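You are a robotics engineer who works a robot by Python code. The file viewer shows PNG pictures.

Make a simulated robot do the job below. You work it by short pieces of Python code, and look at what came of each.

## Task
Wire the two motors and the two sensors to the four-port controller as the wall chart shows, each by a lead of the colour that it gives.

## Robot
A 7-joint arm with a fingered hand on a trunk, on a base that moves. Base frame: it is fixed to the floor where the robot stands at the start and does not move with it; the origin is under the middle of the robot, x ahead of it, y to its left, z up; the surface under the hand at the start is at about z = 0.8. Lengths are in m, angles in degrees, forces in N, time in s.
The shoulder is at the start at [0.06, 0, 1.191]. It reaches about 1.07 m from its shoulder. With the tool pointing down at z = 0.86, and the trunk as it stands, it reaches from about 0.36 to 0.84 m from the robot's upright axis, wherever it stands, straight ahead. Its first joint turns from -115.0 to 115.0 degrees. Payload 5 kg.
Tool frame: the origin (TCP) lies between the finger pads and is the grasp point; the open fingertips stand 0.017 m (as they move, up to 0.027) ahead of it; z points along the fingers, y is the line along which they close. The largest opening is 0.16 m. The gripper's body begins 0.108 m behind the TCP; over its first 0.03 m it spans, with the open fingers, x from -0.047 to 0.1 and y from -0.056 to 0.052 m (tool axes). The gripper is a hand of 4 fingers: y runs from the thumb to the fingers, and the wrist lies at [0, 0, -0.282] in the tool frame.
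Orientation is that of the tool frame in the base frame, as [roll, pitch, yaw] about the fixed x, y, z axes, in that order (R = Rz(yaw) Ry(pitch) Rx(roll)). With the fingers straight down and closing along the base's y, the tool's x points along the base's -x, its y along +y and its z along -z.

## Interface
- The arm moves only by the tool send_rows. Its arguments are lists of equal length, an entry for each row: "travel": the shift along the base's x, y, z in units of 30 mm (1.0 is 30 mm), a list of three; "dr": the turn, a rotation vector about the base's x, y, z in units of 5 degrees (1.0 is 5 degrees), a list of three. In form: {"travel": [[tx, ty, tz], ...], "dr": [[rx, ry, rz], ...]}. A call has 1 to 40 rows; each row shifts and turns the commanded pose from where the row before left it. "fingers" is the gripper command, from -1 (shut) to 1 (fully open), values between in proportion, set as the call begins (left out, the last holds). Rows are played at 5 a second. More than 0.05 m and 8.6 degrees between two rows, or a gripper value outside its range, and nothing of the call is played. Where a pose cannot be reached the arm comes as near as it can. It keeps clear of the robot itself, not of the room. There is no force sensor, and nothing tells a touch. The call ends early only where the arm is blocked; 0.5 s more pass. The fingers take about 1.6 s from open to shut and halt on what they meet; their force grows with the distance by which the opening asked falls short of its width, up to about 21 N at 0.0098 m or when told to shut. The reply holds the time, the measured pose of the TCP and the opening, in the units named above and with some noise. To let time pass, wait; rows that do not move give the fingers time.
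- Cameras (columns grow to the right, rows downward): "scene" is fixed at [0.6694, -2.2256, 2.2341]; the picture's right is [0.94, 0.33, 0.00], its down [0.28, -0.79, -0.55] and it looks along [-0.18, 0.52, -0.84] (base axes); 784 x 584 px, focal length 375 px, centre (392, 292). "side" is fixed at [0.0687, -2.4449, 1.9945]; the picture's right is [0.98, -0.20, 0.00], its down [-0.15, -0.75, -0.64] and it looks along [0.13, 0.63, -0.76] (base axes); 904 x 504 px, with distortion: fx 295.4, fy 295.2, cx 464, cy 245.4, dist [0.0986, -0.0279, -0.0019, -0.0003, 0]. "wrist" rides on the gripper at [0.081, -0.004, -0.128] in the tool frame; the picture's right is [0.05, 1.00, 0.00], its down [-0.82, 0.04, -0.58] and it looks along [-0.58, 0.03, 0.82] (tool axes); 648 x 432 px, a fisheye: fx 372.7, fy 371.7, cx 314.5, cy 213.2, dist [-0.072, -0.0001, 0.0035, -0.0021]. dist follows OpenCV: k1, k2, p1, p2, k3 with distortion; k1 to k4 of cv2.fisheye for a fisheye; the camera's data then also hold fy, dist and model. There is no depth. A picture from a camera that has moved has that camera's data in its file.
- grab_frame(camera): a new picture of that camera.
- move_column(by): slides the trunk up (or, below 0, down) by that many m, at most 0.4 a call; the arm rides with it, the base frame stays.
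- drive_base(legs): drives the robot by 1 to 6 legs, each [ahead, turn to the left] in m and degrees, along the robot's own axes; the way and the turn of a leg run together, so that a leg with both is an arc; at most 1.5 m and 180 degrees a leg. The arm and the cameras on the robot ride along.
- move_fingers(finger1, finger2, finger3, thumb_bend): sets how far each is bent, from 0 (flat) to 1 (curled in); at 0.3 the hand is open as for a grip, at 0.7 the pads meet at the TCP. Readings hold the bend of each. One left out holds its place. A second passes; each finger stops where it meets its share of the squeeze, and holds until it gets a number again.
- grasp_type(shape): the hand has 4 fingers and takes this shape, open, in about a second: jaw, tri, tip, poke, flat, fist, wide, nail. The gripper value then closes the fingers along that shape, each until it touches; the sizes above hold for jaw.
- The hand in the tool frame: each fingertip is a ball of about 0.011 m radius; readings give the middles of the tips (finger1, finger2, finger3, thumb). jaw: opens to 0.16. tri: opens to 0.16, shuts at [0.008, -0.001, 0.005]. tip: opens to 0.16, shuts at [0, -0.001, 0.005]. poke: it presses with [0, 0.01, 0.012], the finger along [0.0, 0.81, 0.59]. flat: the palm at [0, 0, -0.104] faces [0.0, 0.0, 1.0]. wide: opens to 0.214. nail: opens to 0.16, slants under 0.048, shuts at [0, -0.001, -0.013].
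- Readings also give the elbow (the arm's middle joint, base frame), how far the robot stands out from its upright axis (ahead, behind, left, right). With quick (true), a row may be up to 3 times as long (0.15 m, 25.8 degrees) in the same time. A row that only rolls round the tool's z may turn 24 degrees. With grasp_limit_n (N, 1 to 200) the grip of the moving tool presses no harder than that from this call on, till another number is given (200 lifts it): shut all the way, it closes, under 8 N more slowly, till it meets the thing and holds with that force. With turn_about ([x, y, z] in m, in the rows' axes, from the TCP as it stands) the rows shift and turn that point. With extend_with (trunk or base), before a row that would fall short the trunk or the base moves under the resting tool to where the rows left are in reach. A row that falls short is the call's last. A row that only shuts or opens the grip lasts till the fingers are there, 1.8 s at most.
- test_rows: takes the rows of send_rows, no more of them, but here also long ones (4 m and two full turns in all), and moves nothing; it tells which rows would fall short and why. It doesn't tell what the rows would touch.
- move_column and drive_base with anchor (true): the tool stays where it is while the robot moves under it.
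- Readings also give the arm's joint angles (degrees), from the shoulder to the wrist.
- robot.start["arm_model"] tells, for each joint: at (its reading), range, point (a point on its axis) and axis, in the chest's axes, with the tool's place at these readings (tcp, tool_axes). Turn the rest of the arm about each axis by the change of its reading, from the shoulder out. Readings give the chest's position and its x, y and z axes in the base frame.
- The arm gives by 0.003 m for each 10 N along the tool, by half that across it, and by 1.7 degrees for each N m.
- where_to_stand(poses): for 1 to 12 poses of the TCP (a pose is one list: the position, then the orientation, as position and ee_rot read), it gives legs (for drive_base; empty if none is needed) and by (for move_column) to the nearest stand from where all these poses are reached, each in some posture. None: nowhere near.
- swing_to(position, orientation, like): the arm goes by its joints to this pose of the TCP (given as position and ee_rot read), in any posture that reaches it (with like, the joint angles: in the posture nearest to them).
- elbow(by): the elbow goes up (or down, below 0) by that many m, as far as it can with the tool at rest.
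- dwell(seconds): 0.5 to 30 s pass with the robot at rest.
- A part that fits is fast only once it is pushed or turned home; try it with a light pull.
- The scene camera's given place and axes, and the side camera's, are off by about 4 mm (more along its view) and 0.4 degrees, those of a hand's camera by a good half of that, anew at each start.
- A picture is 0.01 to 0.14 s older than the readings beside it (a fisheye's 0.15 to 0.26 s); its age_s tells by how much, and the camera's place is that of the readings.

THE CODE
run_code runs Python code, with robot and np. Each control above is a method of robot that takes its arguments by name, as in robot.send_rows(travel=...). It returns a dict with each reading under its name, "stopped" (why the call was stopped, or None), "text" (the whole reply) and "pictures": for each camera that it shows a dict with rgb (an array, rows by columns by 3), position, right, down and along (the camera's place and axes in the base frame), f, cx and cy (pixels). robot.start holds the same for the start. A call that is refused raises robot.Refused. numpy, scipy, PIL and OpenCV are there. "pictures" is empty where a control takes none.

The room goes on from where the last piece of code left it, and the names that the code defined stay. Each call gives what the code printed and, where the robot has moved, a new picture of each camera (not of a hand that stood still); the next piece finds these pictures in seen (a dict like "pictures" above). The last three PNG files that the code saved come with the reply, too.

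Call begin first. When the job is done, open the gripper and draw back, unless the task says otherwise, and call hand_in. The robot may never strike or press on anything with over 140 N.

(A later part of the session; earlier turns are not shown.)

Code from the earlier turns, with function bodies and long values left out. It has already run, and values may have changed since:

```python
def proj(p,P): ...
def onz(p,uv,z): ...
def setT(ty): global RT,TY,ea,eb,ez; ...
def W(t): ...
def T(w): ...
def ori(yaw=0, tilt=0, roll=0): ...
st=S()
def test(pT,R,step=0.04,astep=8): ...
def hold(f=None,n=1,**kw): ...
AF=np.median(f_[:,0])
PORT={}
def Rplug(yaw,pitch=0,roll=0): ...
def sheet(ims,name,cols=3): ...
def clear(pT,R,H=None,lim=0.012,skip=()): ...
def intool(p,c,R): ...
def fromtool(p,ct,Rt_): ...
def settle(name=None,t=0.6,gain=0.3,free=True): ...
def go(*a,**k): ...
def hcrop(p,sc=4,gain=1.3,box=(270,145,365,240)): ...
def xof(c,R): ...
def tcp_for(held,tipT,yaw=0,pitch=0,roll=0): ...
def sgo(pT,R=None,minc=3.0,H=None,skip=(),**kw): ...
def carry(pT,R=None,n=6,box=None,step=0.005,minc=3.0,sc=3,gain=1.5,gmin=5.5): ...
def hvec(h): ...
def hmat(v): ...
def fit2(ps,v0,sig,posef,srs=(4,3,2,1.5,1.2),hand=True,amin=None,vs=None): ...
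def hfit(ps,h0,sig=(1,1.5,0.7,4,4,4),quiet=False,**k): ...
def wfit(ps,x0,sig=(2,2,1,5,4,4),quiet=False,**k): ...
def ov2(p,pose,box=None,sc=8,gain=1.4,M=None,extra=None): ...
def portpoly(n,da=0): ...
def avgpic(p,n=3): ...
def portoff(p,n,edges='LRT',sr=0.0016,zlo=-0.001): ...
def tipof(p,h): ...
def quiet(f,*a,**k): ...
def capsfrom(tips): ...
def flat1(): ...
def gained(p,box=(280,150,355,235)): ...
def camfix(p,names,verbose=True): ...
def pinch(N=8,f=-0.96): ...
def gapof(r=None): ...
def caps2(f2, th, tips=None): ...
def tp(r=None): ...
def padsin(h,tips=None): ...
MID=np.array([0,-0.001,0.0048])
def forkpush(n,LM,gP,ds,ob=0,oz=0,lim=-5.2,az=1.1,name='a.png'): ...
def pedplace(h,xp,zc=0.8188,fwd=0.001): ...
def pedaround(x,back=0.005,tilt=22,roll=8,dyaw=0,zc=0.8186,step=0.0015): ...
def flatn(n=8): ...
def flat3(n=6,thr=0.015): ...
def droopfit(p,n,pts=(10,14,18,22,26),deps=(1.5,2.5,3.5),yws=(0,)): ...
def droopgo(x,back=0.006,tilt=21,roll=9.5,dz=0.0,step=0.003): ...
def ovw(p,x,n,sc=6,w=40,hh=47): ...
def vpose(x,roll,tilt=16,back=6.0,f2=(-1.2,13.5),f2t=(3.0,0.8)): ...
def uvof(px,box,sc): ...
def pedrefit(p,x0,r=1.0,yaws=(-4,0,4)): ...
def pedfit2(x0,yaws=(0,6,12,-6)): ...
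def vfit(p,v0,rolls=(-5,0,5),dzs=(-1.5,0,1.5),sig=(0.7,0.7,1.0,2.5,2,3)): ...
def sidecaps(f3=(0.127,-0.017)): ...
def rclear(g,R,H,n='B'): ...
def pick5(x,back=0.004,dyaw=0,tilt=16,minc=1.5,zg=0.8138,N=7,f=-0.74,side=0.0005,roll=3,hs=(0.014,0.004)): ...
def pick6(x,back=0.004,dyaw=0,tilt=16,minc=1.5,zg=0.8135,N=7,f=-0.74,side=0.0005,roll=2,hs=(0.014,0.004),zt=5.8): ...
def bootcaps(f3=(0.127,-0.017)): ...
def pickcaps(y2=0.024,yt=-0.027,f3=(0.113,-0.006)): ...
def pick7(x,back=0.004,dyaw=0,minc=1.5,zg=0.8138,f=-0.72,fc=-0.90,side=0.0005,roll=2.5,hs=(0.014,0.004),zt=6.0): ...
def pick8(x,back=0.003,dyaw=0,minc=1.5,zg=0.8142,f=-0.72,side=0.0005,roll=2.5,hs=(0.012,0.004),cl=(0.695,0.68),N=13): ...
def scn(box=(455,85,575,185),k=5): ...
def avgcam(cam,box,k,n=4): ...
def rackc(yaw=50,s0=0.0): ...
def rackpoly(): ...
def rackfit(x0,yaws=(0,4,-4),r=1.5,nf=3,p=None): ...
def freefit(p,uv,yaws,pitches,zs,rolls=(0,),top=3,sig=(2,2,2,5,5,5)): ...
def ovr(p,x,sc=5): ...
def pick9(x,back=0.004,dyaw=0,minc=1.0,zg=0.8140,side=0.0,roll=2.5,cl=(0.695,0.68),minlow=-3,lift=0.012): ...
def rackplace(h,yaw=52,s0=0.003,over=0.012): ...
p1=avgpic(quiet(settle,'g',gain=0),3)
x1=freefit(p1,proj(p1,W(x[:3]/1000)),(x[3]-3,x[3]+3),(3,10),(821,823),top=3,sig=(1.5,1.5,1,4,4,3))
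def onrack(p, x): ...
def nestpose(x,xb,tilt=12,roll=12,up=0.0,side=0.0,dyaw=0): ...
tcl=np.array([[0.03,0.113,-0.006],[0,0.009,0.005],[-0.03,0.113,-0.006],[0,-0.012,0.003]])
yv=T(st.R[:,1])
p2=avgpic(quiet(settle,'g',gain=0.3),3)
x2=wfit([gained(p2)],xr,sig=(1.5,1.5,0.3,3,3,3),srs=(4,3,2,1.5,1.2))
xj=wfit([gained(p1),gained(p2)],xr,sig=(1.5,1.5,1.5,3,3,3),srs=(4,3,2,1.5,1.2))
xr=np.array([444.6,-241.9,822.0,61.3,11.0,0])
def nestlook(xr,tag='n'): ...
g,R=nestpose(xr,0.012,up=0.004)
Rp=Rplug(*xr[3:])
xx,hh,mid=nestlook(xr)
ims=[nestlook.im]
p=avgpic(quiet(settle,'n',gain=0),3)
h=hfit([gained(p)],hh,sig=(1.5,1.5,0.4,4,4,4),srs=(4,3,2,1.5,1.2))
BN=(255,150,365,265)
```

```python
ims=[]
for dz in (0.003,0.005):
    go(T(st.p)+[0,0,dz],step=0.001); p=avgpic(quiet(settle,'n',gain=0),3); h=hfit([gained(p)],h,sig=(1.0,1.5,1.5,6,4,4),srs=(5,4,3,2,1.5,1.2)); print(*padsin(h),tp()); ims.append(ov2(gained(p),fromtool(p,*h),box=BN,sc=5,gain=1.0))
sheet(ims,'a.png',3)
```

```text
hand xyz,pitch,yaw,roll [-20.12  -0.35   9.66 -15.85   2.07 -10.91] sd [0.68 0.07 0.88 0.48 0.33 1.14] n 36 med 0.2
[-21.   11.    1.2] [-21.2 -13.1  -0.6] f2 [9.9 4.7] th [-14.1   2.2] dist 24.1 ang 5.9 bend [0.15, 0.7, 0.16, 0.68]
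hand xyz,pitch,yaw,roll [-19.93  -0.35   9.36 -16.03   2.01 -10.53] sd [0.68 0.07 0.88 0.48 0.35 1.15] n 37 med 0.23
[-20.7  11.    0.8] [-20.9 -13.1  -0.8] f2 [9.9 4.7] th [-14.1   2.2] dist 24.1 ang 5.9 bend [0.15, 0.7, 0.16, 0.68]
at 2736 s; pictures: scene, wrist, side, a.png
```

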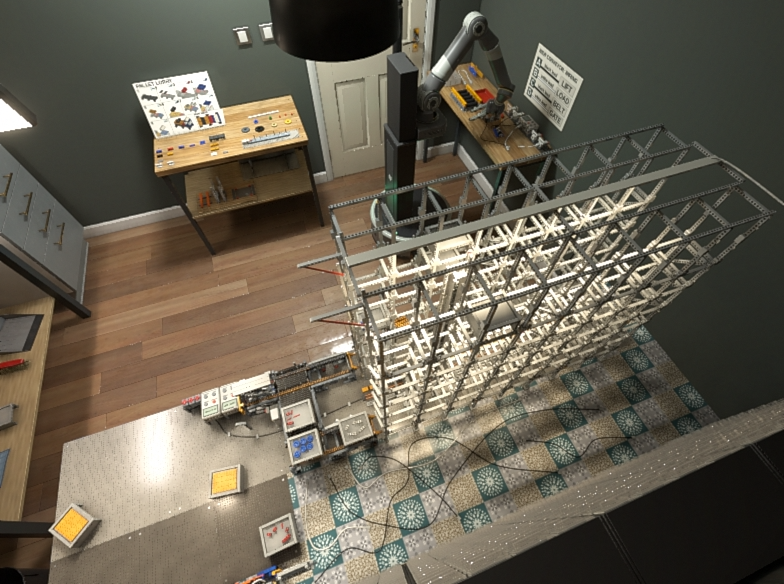

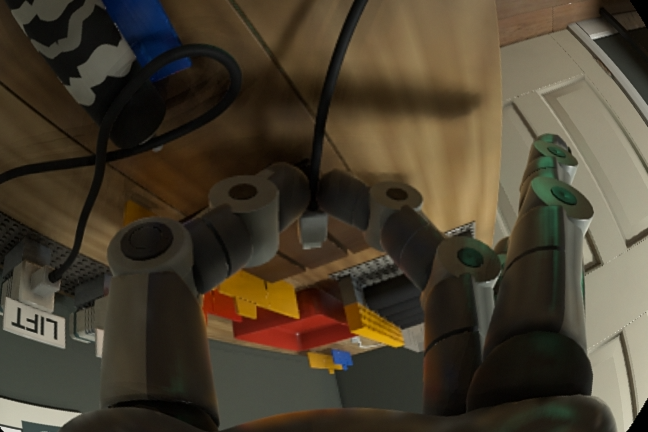

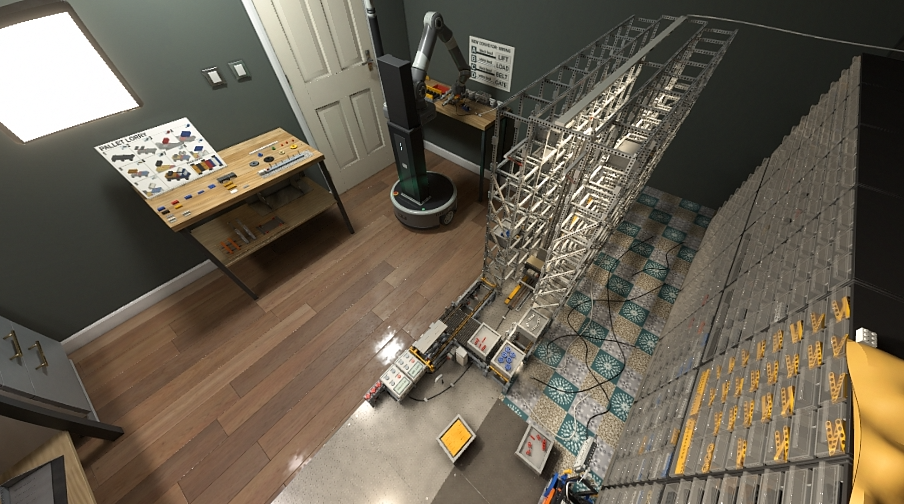

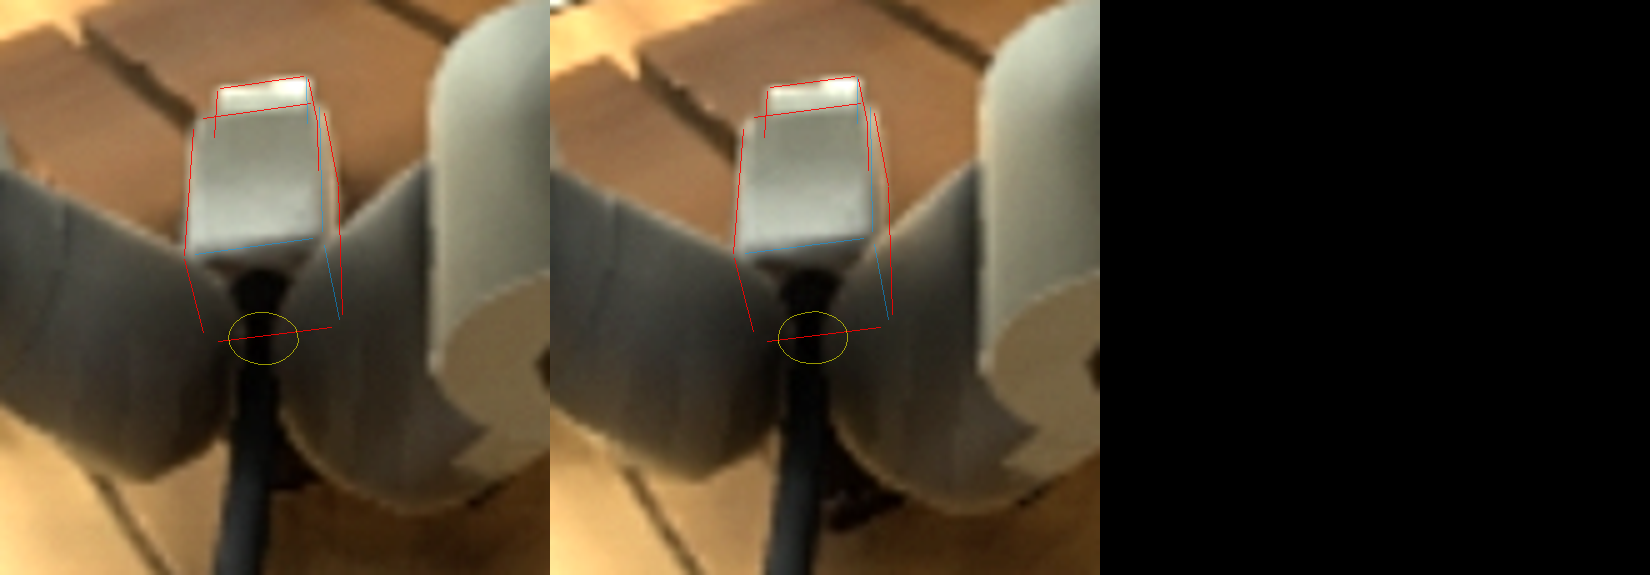

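```python
ims=[]
hold(-1.0,1,grasp_limit_n=13); st.last=robot.dwell(seconds=0.8); print(tp())
p=avgpic(quiet(settle,'n',gain=0),3); h=hfit([gained(p)],h,sig=(1.0,1.5,0.7,4,4,4),srs=(5,4,3,2,1.5,1.2)); print(*padsin(h),tp()); ims.append(ov2(gained(p),fromtool(p,*h),box=BN,sc=5,gain=1.0))
st.last=robot.move_fingers(finger1=0,finger3=0); quiet(flat3,3); st.last=robot.move_fingers(finger1=0)
p=avgpic(quiet(settle,'n',gain=0),3); h=hfit([gained(p)],h,sig=(1.0,1.5,0.7,4,4,4),srs=(5,4,3,2,1.5,1.2)); print(*padsin(h),tp()); ims.append(ov2(gained(p),fromtool(p,*h),box=BN,sc=5,gain=1.0))
sheet(ims,'a.png',3)
```

```text
f2 [9.7 7.6] th [-13.4   5.6] dist 23.2 ang 4.9 bend [0.15, 0.7, 0.15, 0.7]
hand xyz,pitch,yaw,roll [-19.53  -0.2    9.47 -20.97   2.83 -12.51] sd [0.45 0.06 0.57 0.45 0.35 0.98] n 30 med 0.16
[-18.7  11.7  -2.9] [-20.  -11.2  -5.8] f2 [9.7 7.6] th [-13.4   5.6] dist 23.2 ang 4.9 bend [0.17, 0.7, 0.18, 0.7]
hand xyz,pitch,yaw,roll [-19.61  -0.39   9.21 -21.48   3.38 -12.59] sd [0.46 0.06 0.58 0.46 0.34 1.07] n 28 med 0.17
[-18.5  12.2  -3.2] [-20.  -10.8  -6.2] f2 [9.7 7.6] th [-13.4   5.6] dist 23.2 ang 4.9 bend [0.0, 0.7, 0.18, 0.7]
at 2750 s; pictures: scene, wrist, side, a.png
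```

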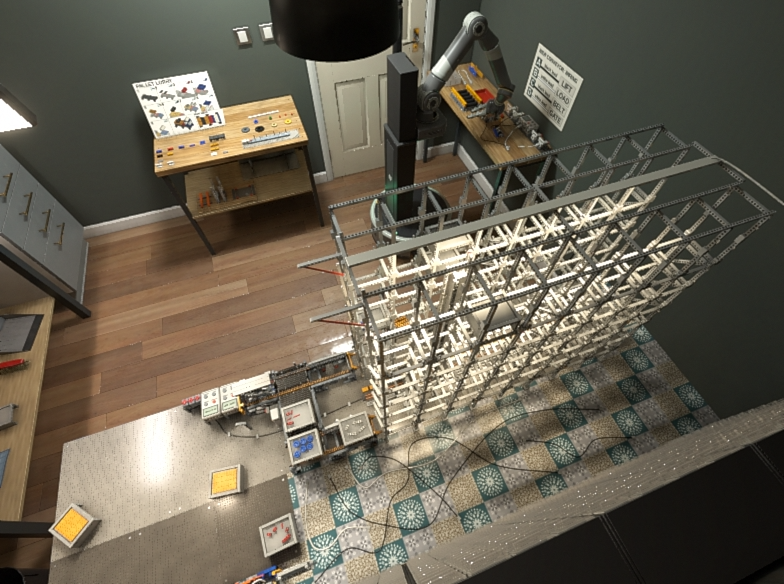

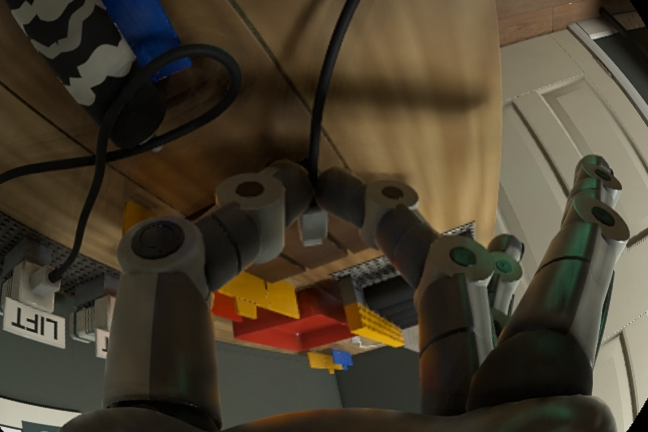

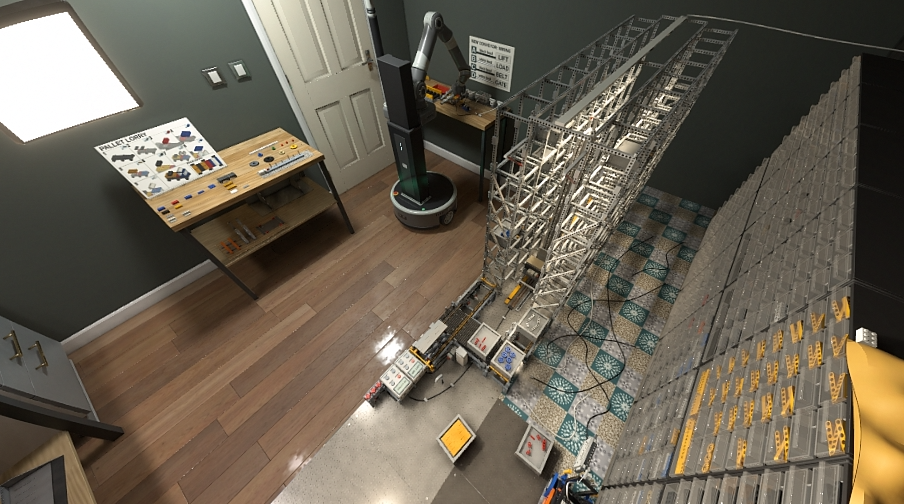

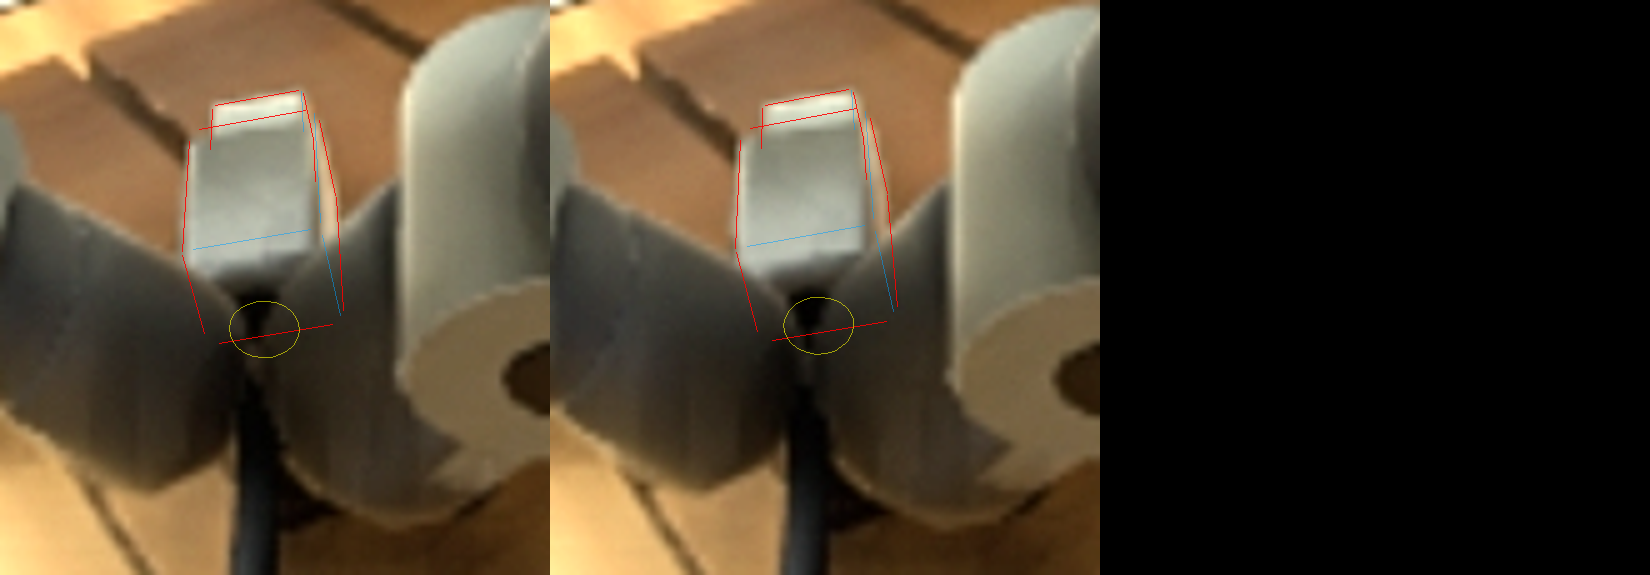

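```python
flat3(4)
def nfit(p,v,zs=(0,),pts=(0,),yws=(0,),sig=(0.8,1.0,0.5,3,3,3),show=2,**k):
    q=gained(p); res=[]
    for dz in zs:
      for dp in pts:
        for dy in yws:
          hh=hfit([q],hmat([v[0],v[1]+dy*0.3,v[2]+dz,v[3]+dp,v[4]+dy,v[5]]),sig=sig,quiet=True,srs=(3,2,1.5,1.2),**k); res.append((fit2.n/(fit2.med+0.15),hh,fit2.n))
    res.sort(key=lambda r:-r[0])
    for s,hh,n in res[:show]: print('  s %.0f n %d'%(s,n),np.round(hvec(hh),1),*padsin(hh,p['tips']))
    return res[0][1]
p=avgpic(quiet(settle,'n',gain=0),4); h=nfit(p,[-19.6,-0.4,12.3,-16,2,-10.5],zs=(-1,0,1),pts=(-3,0,3),show=4); ov2(gained(p),fromtool(p,*h),box=BN,sc=8,gain=1.0).save('a.png')
```

```text
[0.0, 0.7, 0.18, 0.7]
[0.0, 0.7, 0.18, 0.7]
[0.0, 0.7, 0.18, 0.7]
[0.0, 0.7, 0.18, 0.7]
w 0.1293 bend [0.0, 0.7, 0.18, 0.7] tips [[0.0298, 0.1263, -0.0163], [0.0003, 0.0097, 0.0076], [-0.0303, 0.1042, 0.001], [-0.0003, -0.0134, 0.0056]] None
  s 105 n 35 [-20.   -0.3  11.9 -15.5   3.1 -12.5] [-20.1  11.1   1.2] [-21.3 -11.8  -1.7]
  s 104 n 36 [-19.9  -0.3  12.  -15.1   2.9 -12.3] [-20.1  11.    1.3] [-21.2 -12.   -1.5]
  s 104 n 35 [-20.5  -0.3  12.8 -14.7   2.9 -12.9] [-20.9  10.8   2.3] [-22.  -12.2  -0.9]
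  s 103 n 35 [-20.5  -0.3  12.8 -14.8   2.9 -12.9] [-20.9  10.8   2.2] [-22.  -12.1  -0.9]
at 2761 s; pictures: scene, wrist, side, a.png
```

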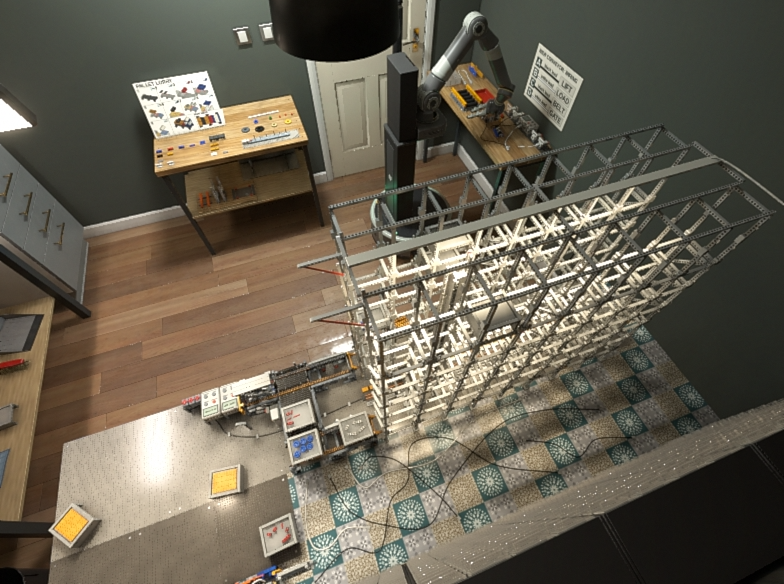

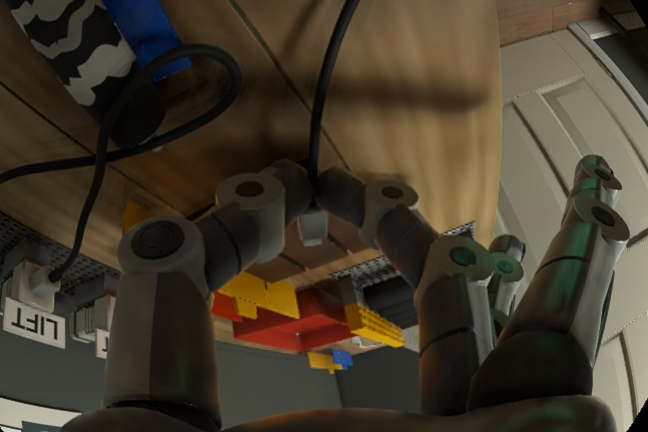

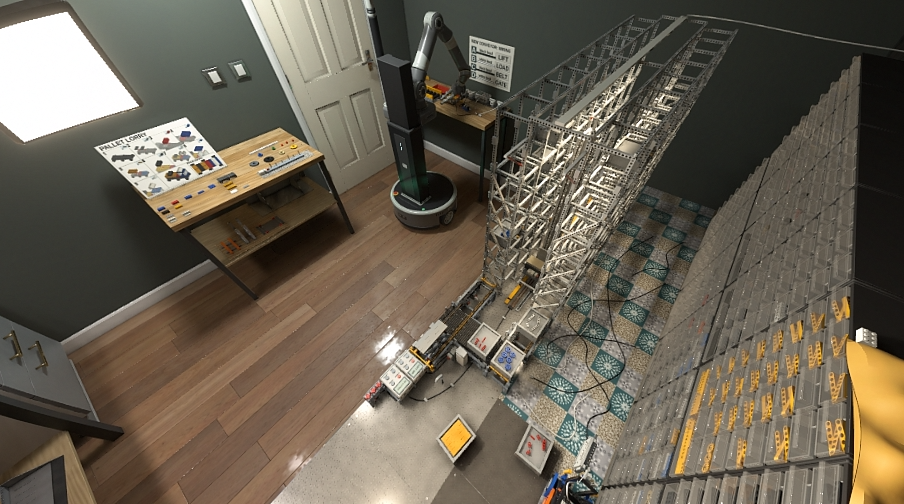

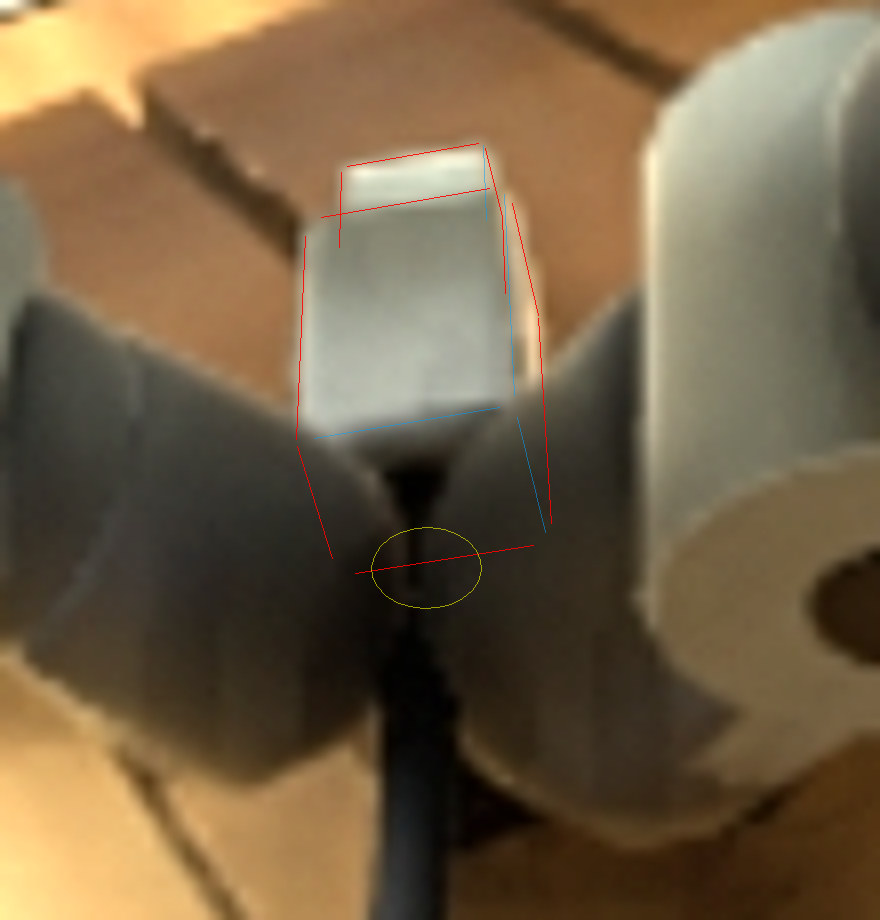

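```python
hold(None,1,grasp_limit_n=20)
for v in (0.3,0.0,0.0):
    st.last=robot.move_fingers(finger3=v); print(st.last['bend'],tp(),st.last['stopped'])
print(st.last['text'][:900])
```

```text
[0.0, 0.7, 0.21, 0.7] f2 [9.7 7.6] th [-13.4   5.6] dist 23.2 ang 4.9 bend [0.0, 0.7, 0.21, 0.7] None
[0.0, 0.7, 0.07, 0.7] f2 [9.7 7.6] th [-13.4   5.6] dist 23.2 ang 4.9 bend [0.0, 0.7, 0.07, 0.7] None
[0.0, 0.7, 0.07, 0.7] f2 [9.7 7.6] th [-13.4   5.6] dist 23.2 ang 4.9 bend [0.0, 0.7, 0.07, 0.7] None
clock: 2764.5
position: [0.5016, 0.0731, 0.8315]
ee_rot: [167.4, 22.9, -82.0]
grip_width: 0.1293
shape: fingers
bend: [0.0, 0.7, 0.07, 0.7]
fingertips: [[0.0298, 0.1263, -0.0163], [0.0003, 0.0097, 0.0076], [-0.0302, 0.1173, -0.0085], [-0.0003, -0.0134, 0.0056]]
joint angles: [-3.6, 31.1, -15.6, 119.8, -115.3, -53.9, -6.6]
elbow: [0.3588, -0.1055, 1.404]
trunk travel left (down, up): [-0.7, 0.29]
robot x, y, heading: [0.1387, -0.299, 41.0]
stands out: [0.585, 0.302, 0.345, 0.345]
chest position: [0.138, -0.2983, 1.0907]
chest axes: [[0.7577, 0.6526, -0.0001], [-0.6526, 0.7577, 0.0], [0.0, 0.0001, 1.0]]
at 2765 s; pictures: scene, wrist, side
```

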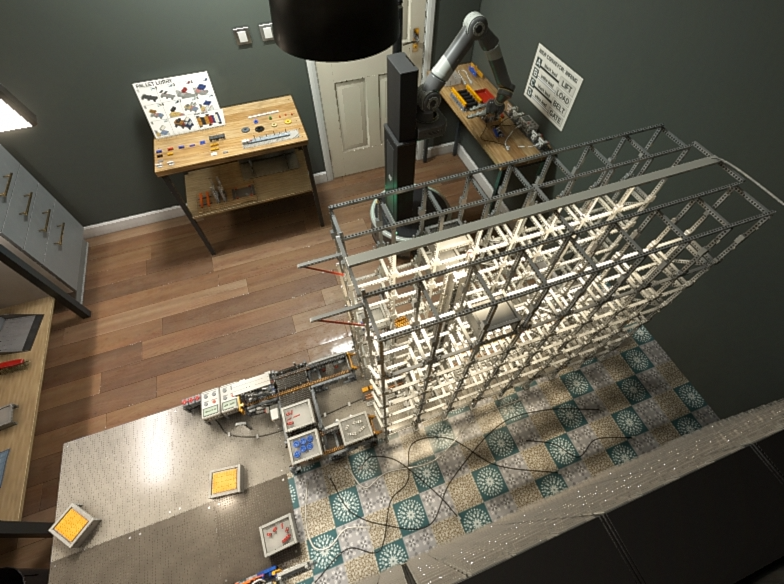

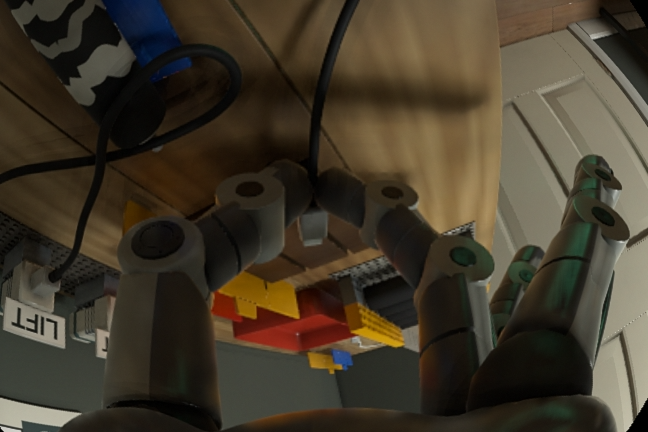

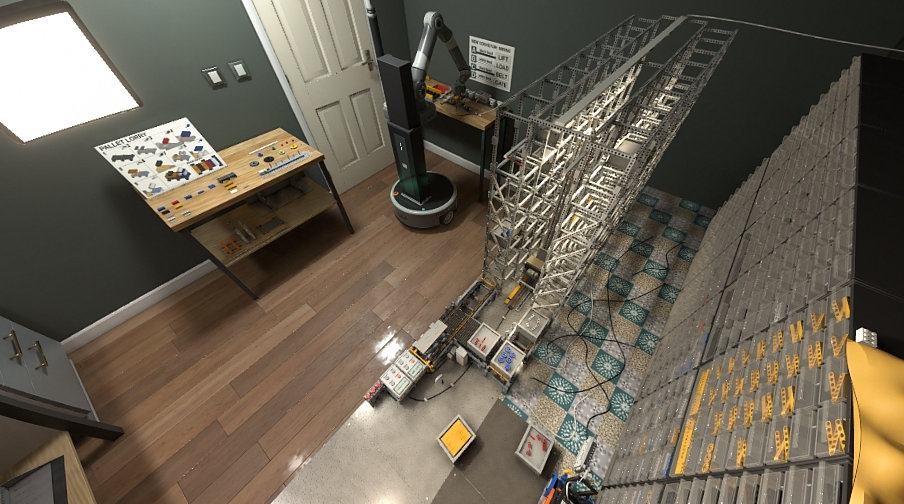

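```python
flat3(2)
def nestcaps():
    t=np.array(st.last['fingertips']); y2,z2=t[1,1:]; yt,zt=t[3,1:]
    return caps2([(y2,z2),(y2+0.0195,z2-0.019),(0.046,-0.049)],[(yt,zt),(yt-0.011,zt-0.025),(-0.048,-0.052)],tips=t)
HN=nestcaps()
for d in (0.0,0.0037,0.0095):
    g,R=tcp_for(h,PORT['C']+[d,0,0]); print(d,np.round(g,4),rclear(g,R,HN,'B'),clear(g,R,HN,lim=0.005,skip=('plB','btB')))
S=[]; R0_=st.R
ims=carry(T(st.p)+[-0.01,-0.01,0.05],n=1,box=BN,minc=0,gmin=-3,step=0.008)
for pos,yw in (([0.41,-0.36,0.93],50),([0.46,-0.47,0.93],25),([0.53,-0.46,0.91],0)):
    g,R=tcp_for(h,pos,yaw=yw); ims+=carry(g,R,n=1,box=BN,minc=3,gmin=-3,step=0.01); S.append(avgcam('scene',(465,100,545,170),7,2))
sheet(S,'c.png',3); sheet(ims,'a.png',5)
```

```text
[0.0, 0.7, 0.0, 0.7]
w 0.1293 bend [0.0, 0.7, 0.0, 0.7] tips [[0.0298, 0.1263, -0.0163], [0.0003, 0.0097, 0.0076], [-0.0298, 0.1271, -0.0175], [-0.0003, -0.0134, 0.0056]] None
0.0 [ 0.565  -0.4253  0.8432] (np.float64(8.7), np.float64(4.3)) {}
0.0037 [ 0.5687 -0.4253  0.8432] (np.float64(5.3), np.float64(2.2)) {}
0.0095 [ 0.5745 -0.4253  0.8432] (np.float64(0.4), np.float64(0.5)) {}
clear {'f2/pallet': 5.0, 'th/pallet': 2.4}
gaps [np.float64(-0.9)] [0.0003 0.0097 0.0076] [-0.0003 -0.0134  0.0056]
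gaps [np.float64(-0.9)] [0.0003 0.0097 0.0076] [-0.0003 -0.0134  0.0056]
gaps [np.float64(-0.9)] [0.0003 0.0097 0.0076] [-0.0003 -0.0134  0.0056]
gaps [np.float64(-0.9)] [0.0003 0.0097 0.0076] [-0.0003 -0.0134  0.0056]
at 2779 s; pictures: scene, wrist, side, c.png, a.png
```

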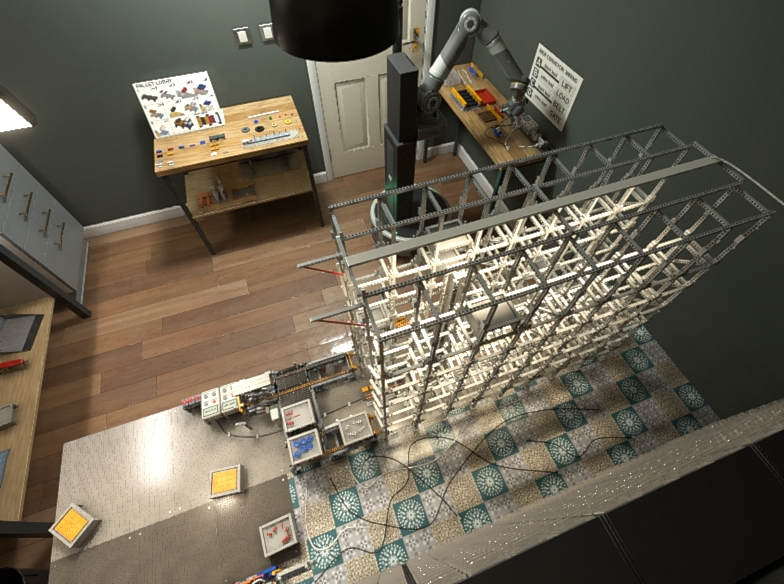

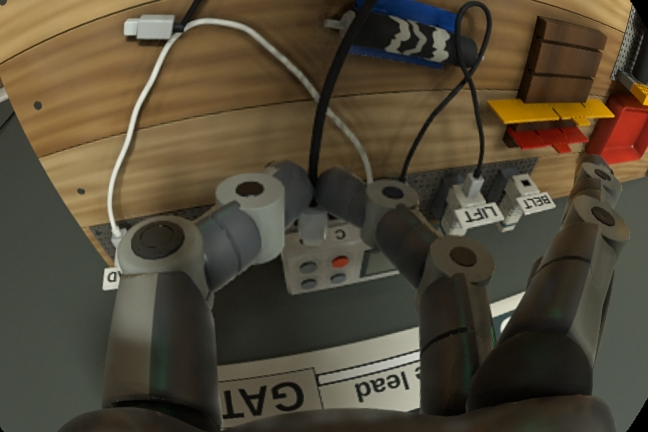

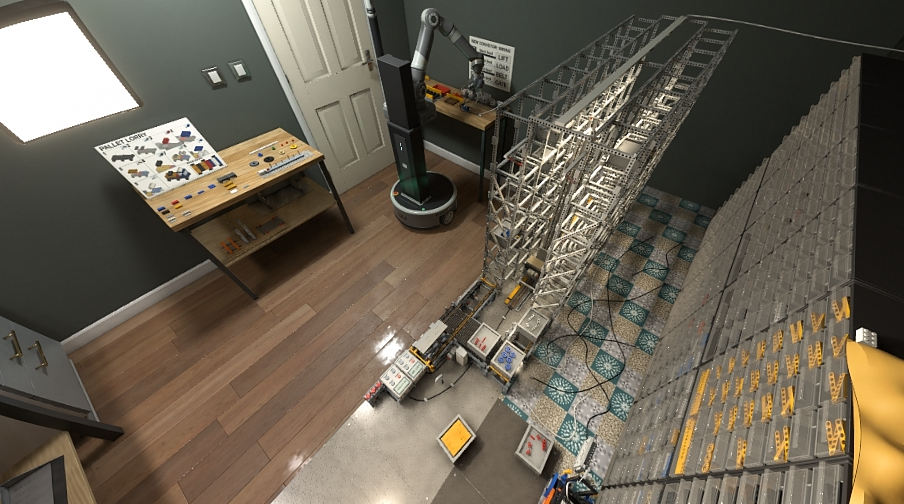

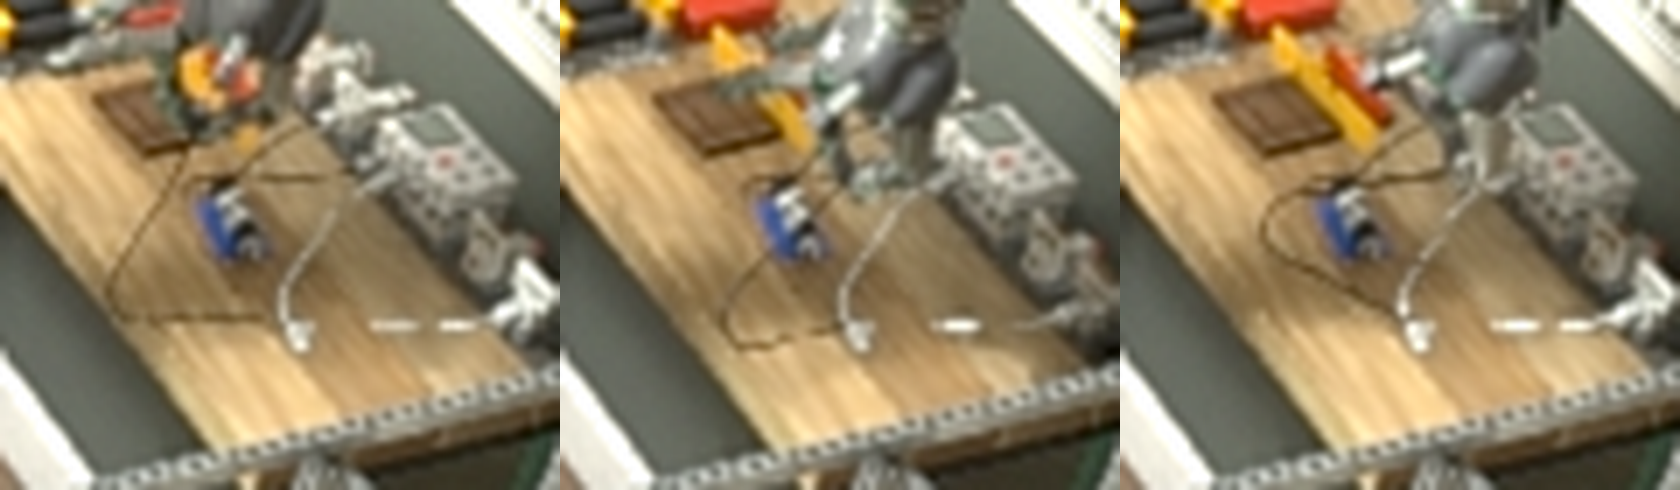

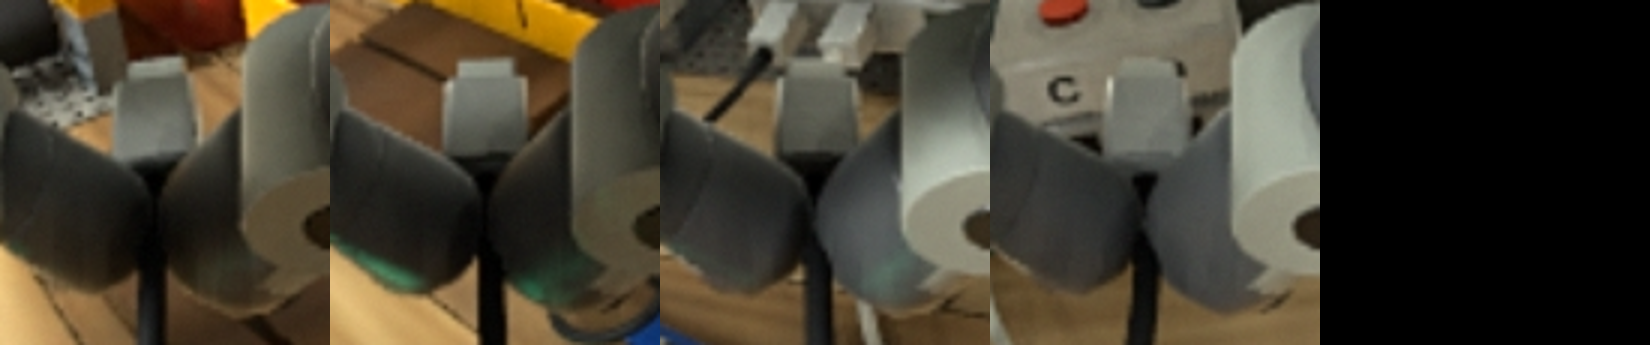

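```python
g,R=tcp_for(h,PORT['C']+[-0.04,-0.008,0.004]); ims=carry(g,R,n=2,box=BN,minc=2,gmin=-3,step=0.008)
p=avgpic(quiet(settle,'n',gain=0.3),4); best=None
for rl in (-10,-4,2):
    hh=nfit(p,[-20,-0.3,12,-15.5,3,rl],zs=(0,),pts=(-3,0,3),yws=(-3,0,3),show=1)
ov2(gained(p),fromtool(p,*hh),box=BN,sc=8,gain=1.0).save('a.png')
```

```text
gaps [np.float64(-0.9), np.float64(-0.9)] [0.0003 0.0097 0.0076] [-0.0003 -0.0134  0.0056]
  s 70 n 29 [-20.   -0.4  11.8 -14.5   2.1 -11.4] [-20.3  10.9   1.1] [-21.1 -12.2  -1.4]
  s 103 n 35 [-20.    0.6  12.  -15.5   1.9   2.7] [-20.4   9.7  -1.7] [-21.2 -13.3   1.5]
  s 110 n 27 [-20.   -0.6  12.  -15.2   3.4  -1.4] [-20.1  11.6  -0.8] [-21.4 -11.5   0.7]
at 2782 s; pictures: scene, wrist, side, a.png
```

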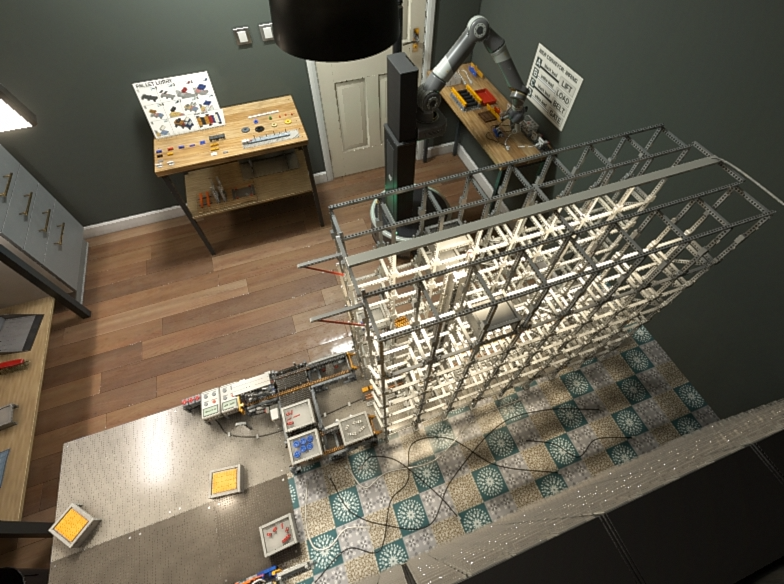

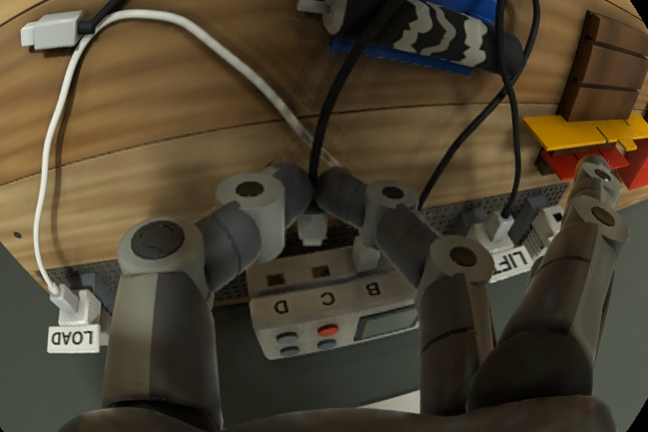

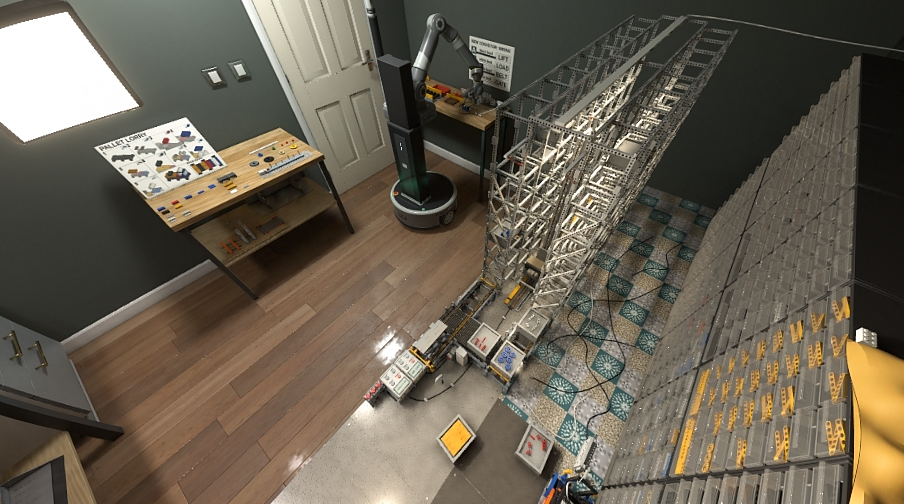

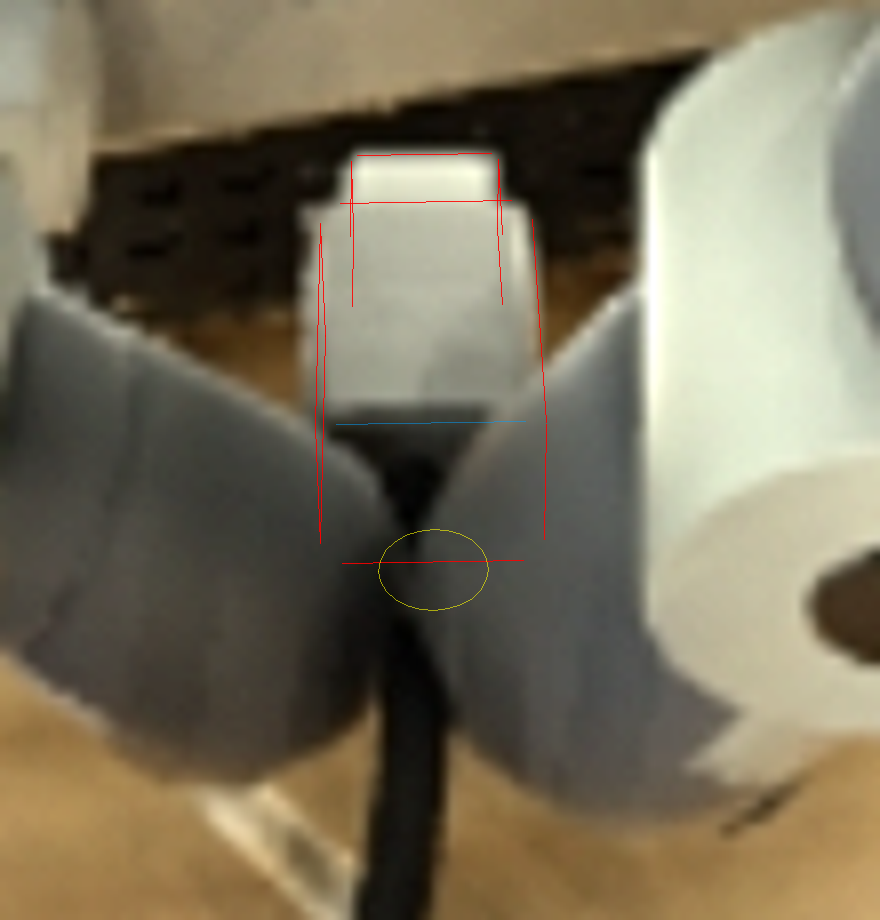

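```python
def nsearch(p,v,pts,rls,yws=(0,),zs=(0,),sig=(0.6,0.8,0.4,3,2.5,3),show=4,**k):
    # pivot about the end of the boot, which the pads hold
    q=gained(p); res=[]; h0=hmat(v); piv=h0[0]+h0[1]@np.array([-0.01685,0,0])
    for dz in zs:
      for dp in pts:
       for rl in rls:
        for dy in yws:
          Rn=hmat([0,0,0,v[3]+dp,v[4]+dy,v[5]+rl])[1]; c=piv+[0,0,dz/1000]+Rn@np.array([0.01685,0,0])
          hh=hfit([q],(c,Rn),sig=sig,quiet=True,srs=(3,2,1.5,1.2),**k); res.append((fit2.n/(fit2.med+0.2),hh,fit2.n))
    res.sort(key=lambda r:-r[0])
    for s,hh,n in res[:show]: print('  s %.0f n %d'%(s,n),np.round(hvec(hh),1),*padsin(hh,p['tips']))
    return res[0][1]
hh=nsearch(p,[-20,0.4,12,-15.5,2,1],pts=(-8,-4,0),rls=(0,),yws=(-2,2),zs=(-2,-1,0),show=6)
ov2(gained(p),fromtool(p,*hh),box=BN,sc=8,gain=1.0).save('a.png')
```

```text
s 105 n 27 [-19.1   0.5  12.3 -24.3   4.3   0.4] [-18.8  10.6  -3.8] [-20.9 -12.4  -1.5]
  s 92 n 28 [-19.9  -0.6  12.  -15.3   3.3  -1.5] [-20.   11.5  -0.8] [-21.3 -11.6   0.7]
  s 85 n 24 [-19.8   0.6  14.1 -22.1   4.3   0.6] [-20.3  10.6  -1.7] [-22.2 -12.4   0.6]
  s 84 n 39 [-19.4   0.6  11.  -15.9   1.1   4.4] [-19.7   9.3  -2.8] [-20.1 -13.6   1. ]
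  s 84 n 29 [-19.6  -0.8  13.2 -23.9   3.4   0.7] [-19.9  11.7  -3.1] [-21.5 -11.4  -0.7]
  s 84 n 36 [-20.6   0.8  12.8 -15.5   1.5   3.4] [-21.3   9.4  -1.2] [-21.8 -13.5   2.3]
at 2782 s; pictures: a.png
```

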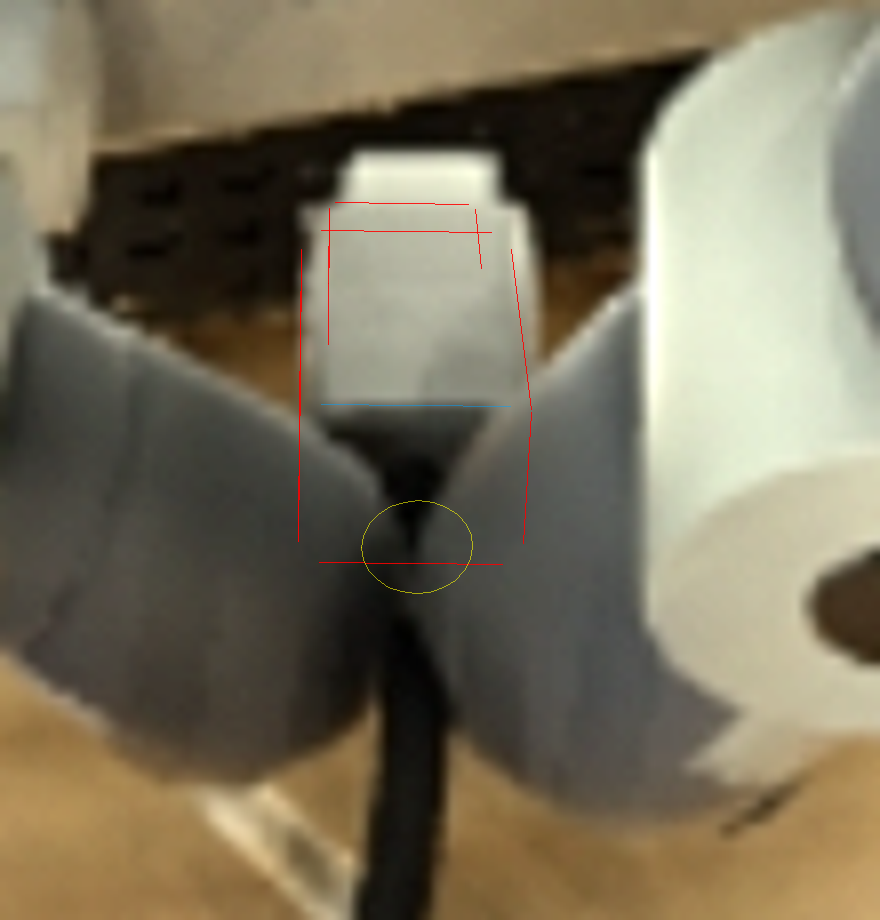

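```python
h=hmat([-20,0.0,12,-15.3,2.0,1.0])
for rl in (0,3):
  for d in (-0.012,0.0,0.004,0.0095):
    g,R=tcp_for(h,PORT['C']+[d,0,0],roll=rl); print(rl,d,[float(v) for v in rclear(g,R,HN,'B')],clear(g,R,HN,lim=0.005,skip=('plB','btB')))
LMC=('D','GATE','LOAD_')[:2]
def aimn(nm,h,n,LM,sig=(0.3,0.6,0.2,2,2,3),t=0.7,nf=3):
    p=avgpic(quiet(settle,nm,gain=0,t=t),nf); camfix(p,LM,False); q=gained(p)
    hh=hfit([q],h,sig=sig,amin=AF-0.001,quiet=True,srs=(2.5,2,1.5,1.2)); x=xof(*fromtool(p,*hh)); tip=(tipof(p,hh)-PORT[n])*1000
    print(nm,'true-cmd',np.round(T(p['tcp']-st.p)*1000,2),'h',np.round(hvec(hh),1),'tip',np.round(tip,2),'ypr',np.round(x[3:],1),'port',portoff(q,n,'LRT',zlo=0.001),camfix.used)
    aimn.im=ov2(q,fromtool(p,*hh),box=(272,190,355,280),sc=7,gain=1.0,extra=[portpoly(n)]); aimn.raw=hcrop(q,7,1.0,(272,190,355,280)); return p,hh,tip
g,R=tcp_for(h,PORT['C']+[-0.012,0,0],roll=1.5); sgo(g,R,step=0.004,astep=2,H=HN,minc=1.5)
p,h1,tip=aimn('c0',h,'C',LMC); sheet([aimn.im,aimn.raw],'a.png',2)
```

```text
0 -0.012 [20.2, 13.3] {'f1/yel': 1.3}
0 0.0 [8.4, 2.6] {'f3/LIFTlab': 1.9, 'f1/yel': 3.1}
0 0.004 [4.6, -0.4] {'f3/LIFT': 3.9, 'f3/LIFTlab': -2.1, 'f3/LIFTbody': 2.9}
0 0.0095 [-0.6, -3.1] {'f3/LIFT': 1.6, 'f3/LIFTlab': -7.6, 'f3/LIFTbody': -2.6}
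3 -0.012 [20.2, 13.5] {}
3 0.0 [8.6, 3.1] {'f3/LIFTlab': 1.9}
3 0.004 [4.8, 0.3] {'f3/LIFTlab': -2.1, 'f3/LIFTbody': 4.2}
3 0.0095 [-0.3, -2.1] {'f3/LIFTlab': -7.6, 'f3/LIFTbody': -0.6}
clear {'f1/yel': 4.5}
c0 true-cmd [-0.9   1.22  0.16] h [-19.8   0.5  12.  -15.3   1.2   4.2] tip [-13.03   1.49   0.08] ypr [-0.7 -0.   4.7] port {'L': (0.27, 69), 'R': (0.65, 97), 'T': (-1.03, 115)} []
at 2785 s; pictures: scene, wrist, side, a.png
```

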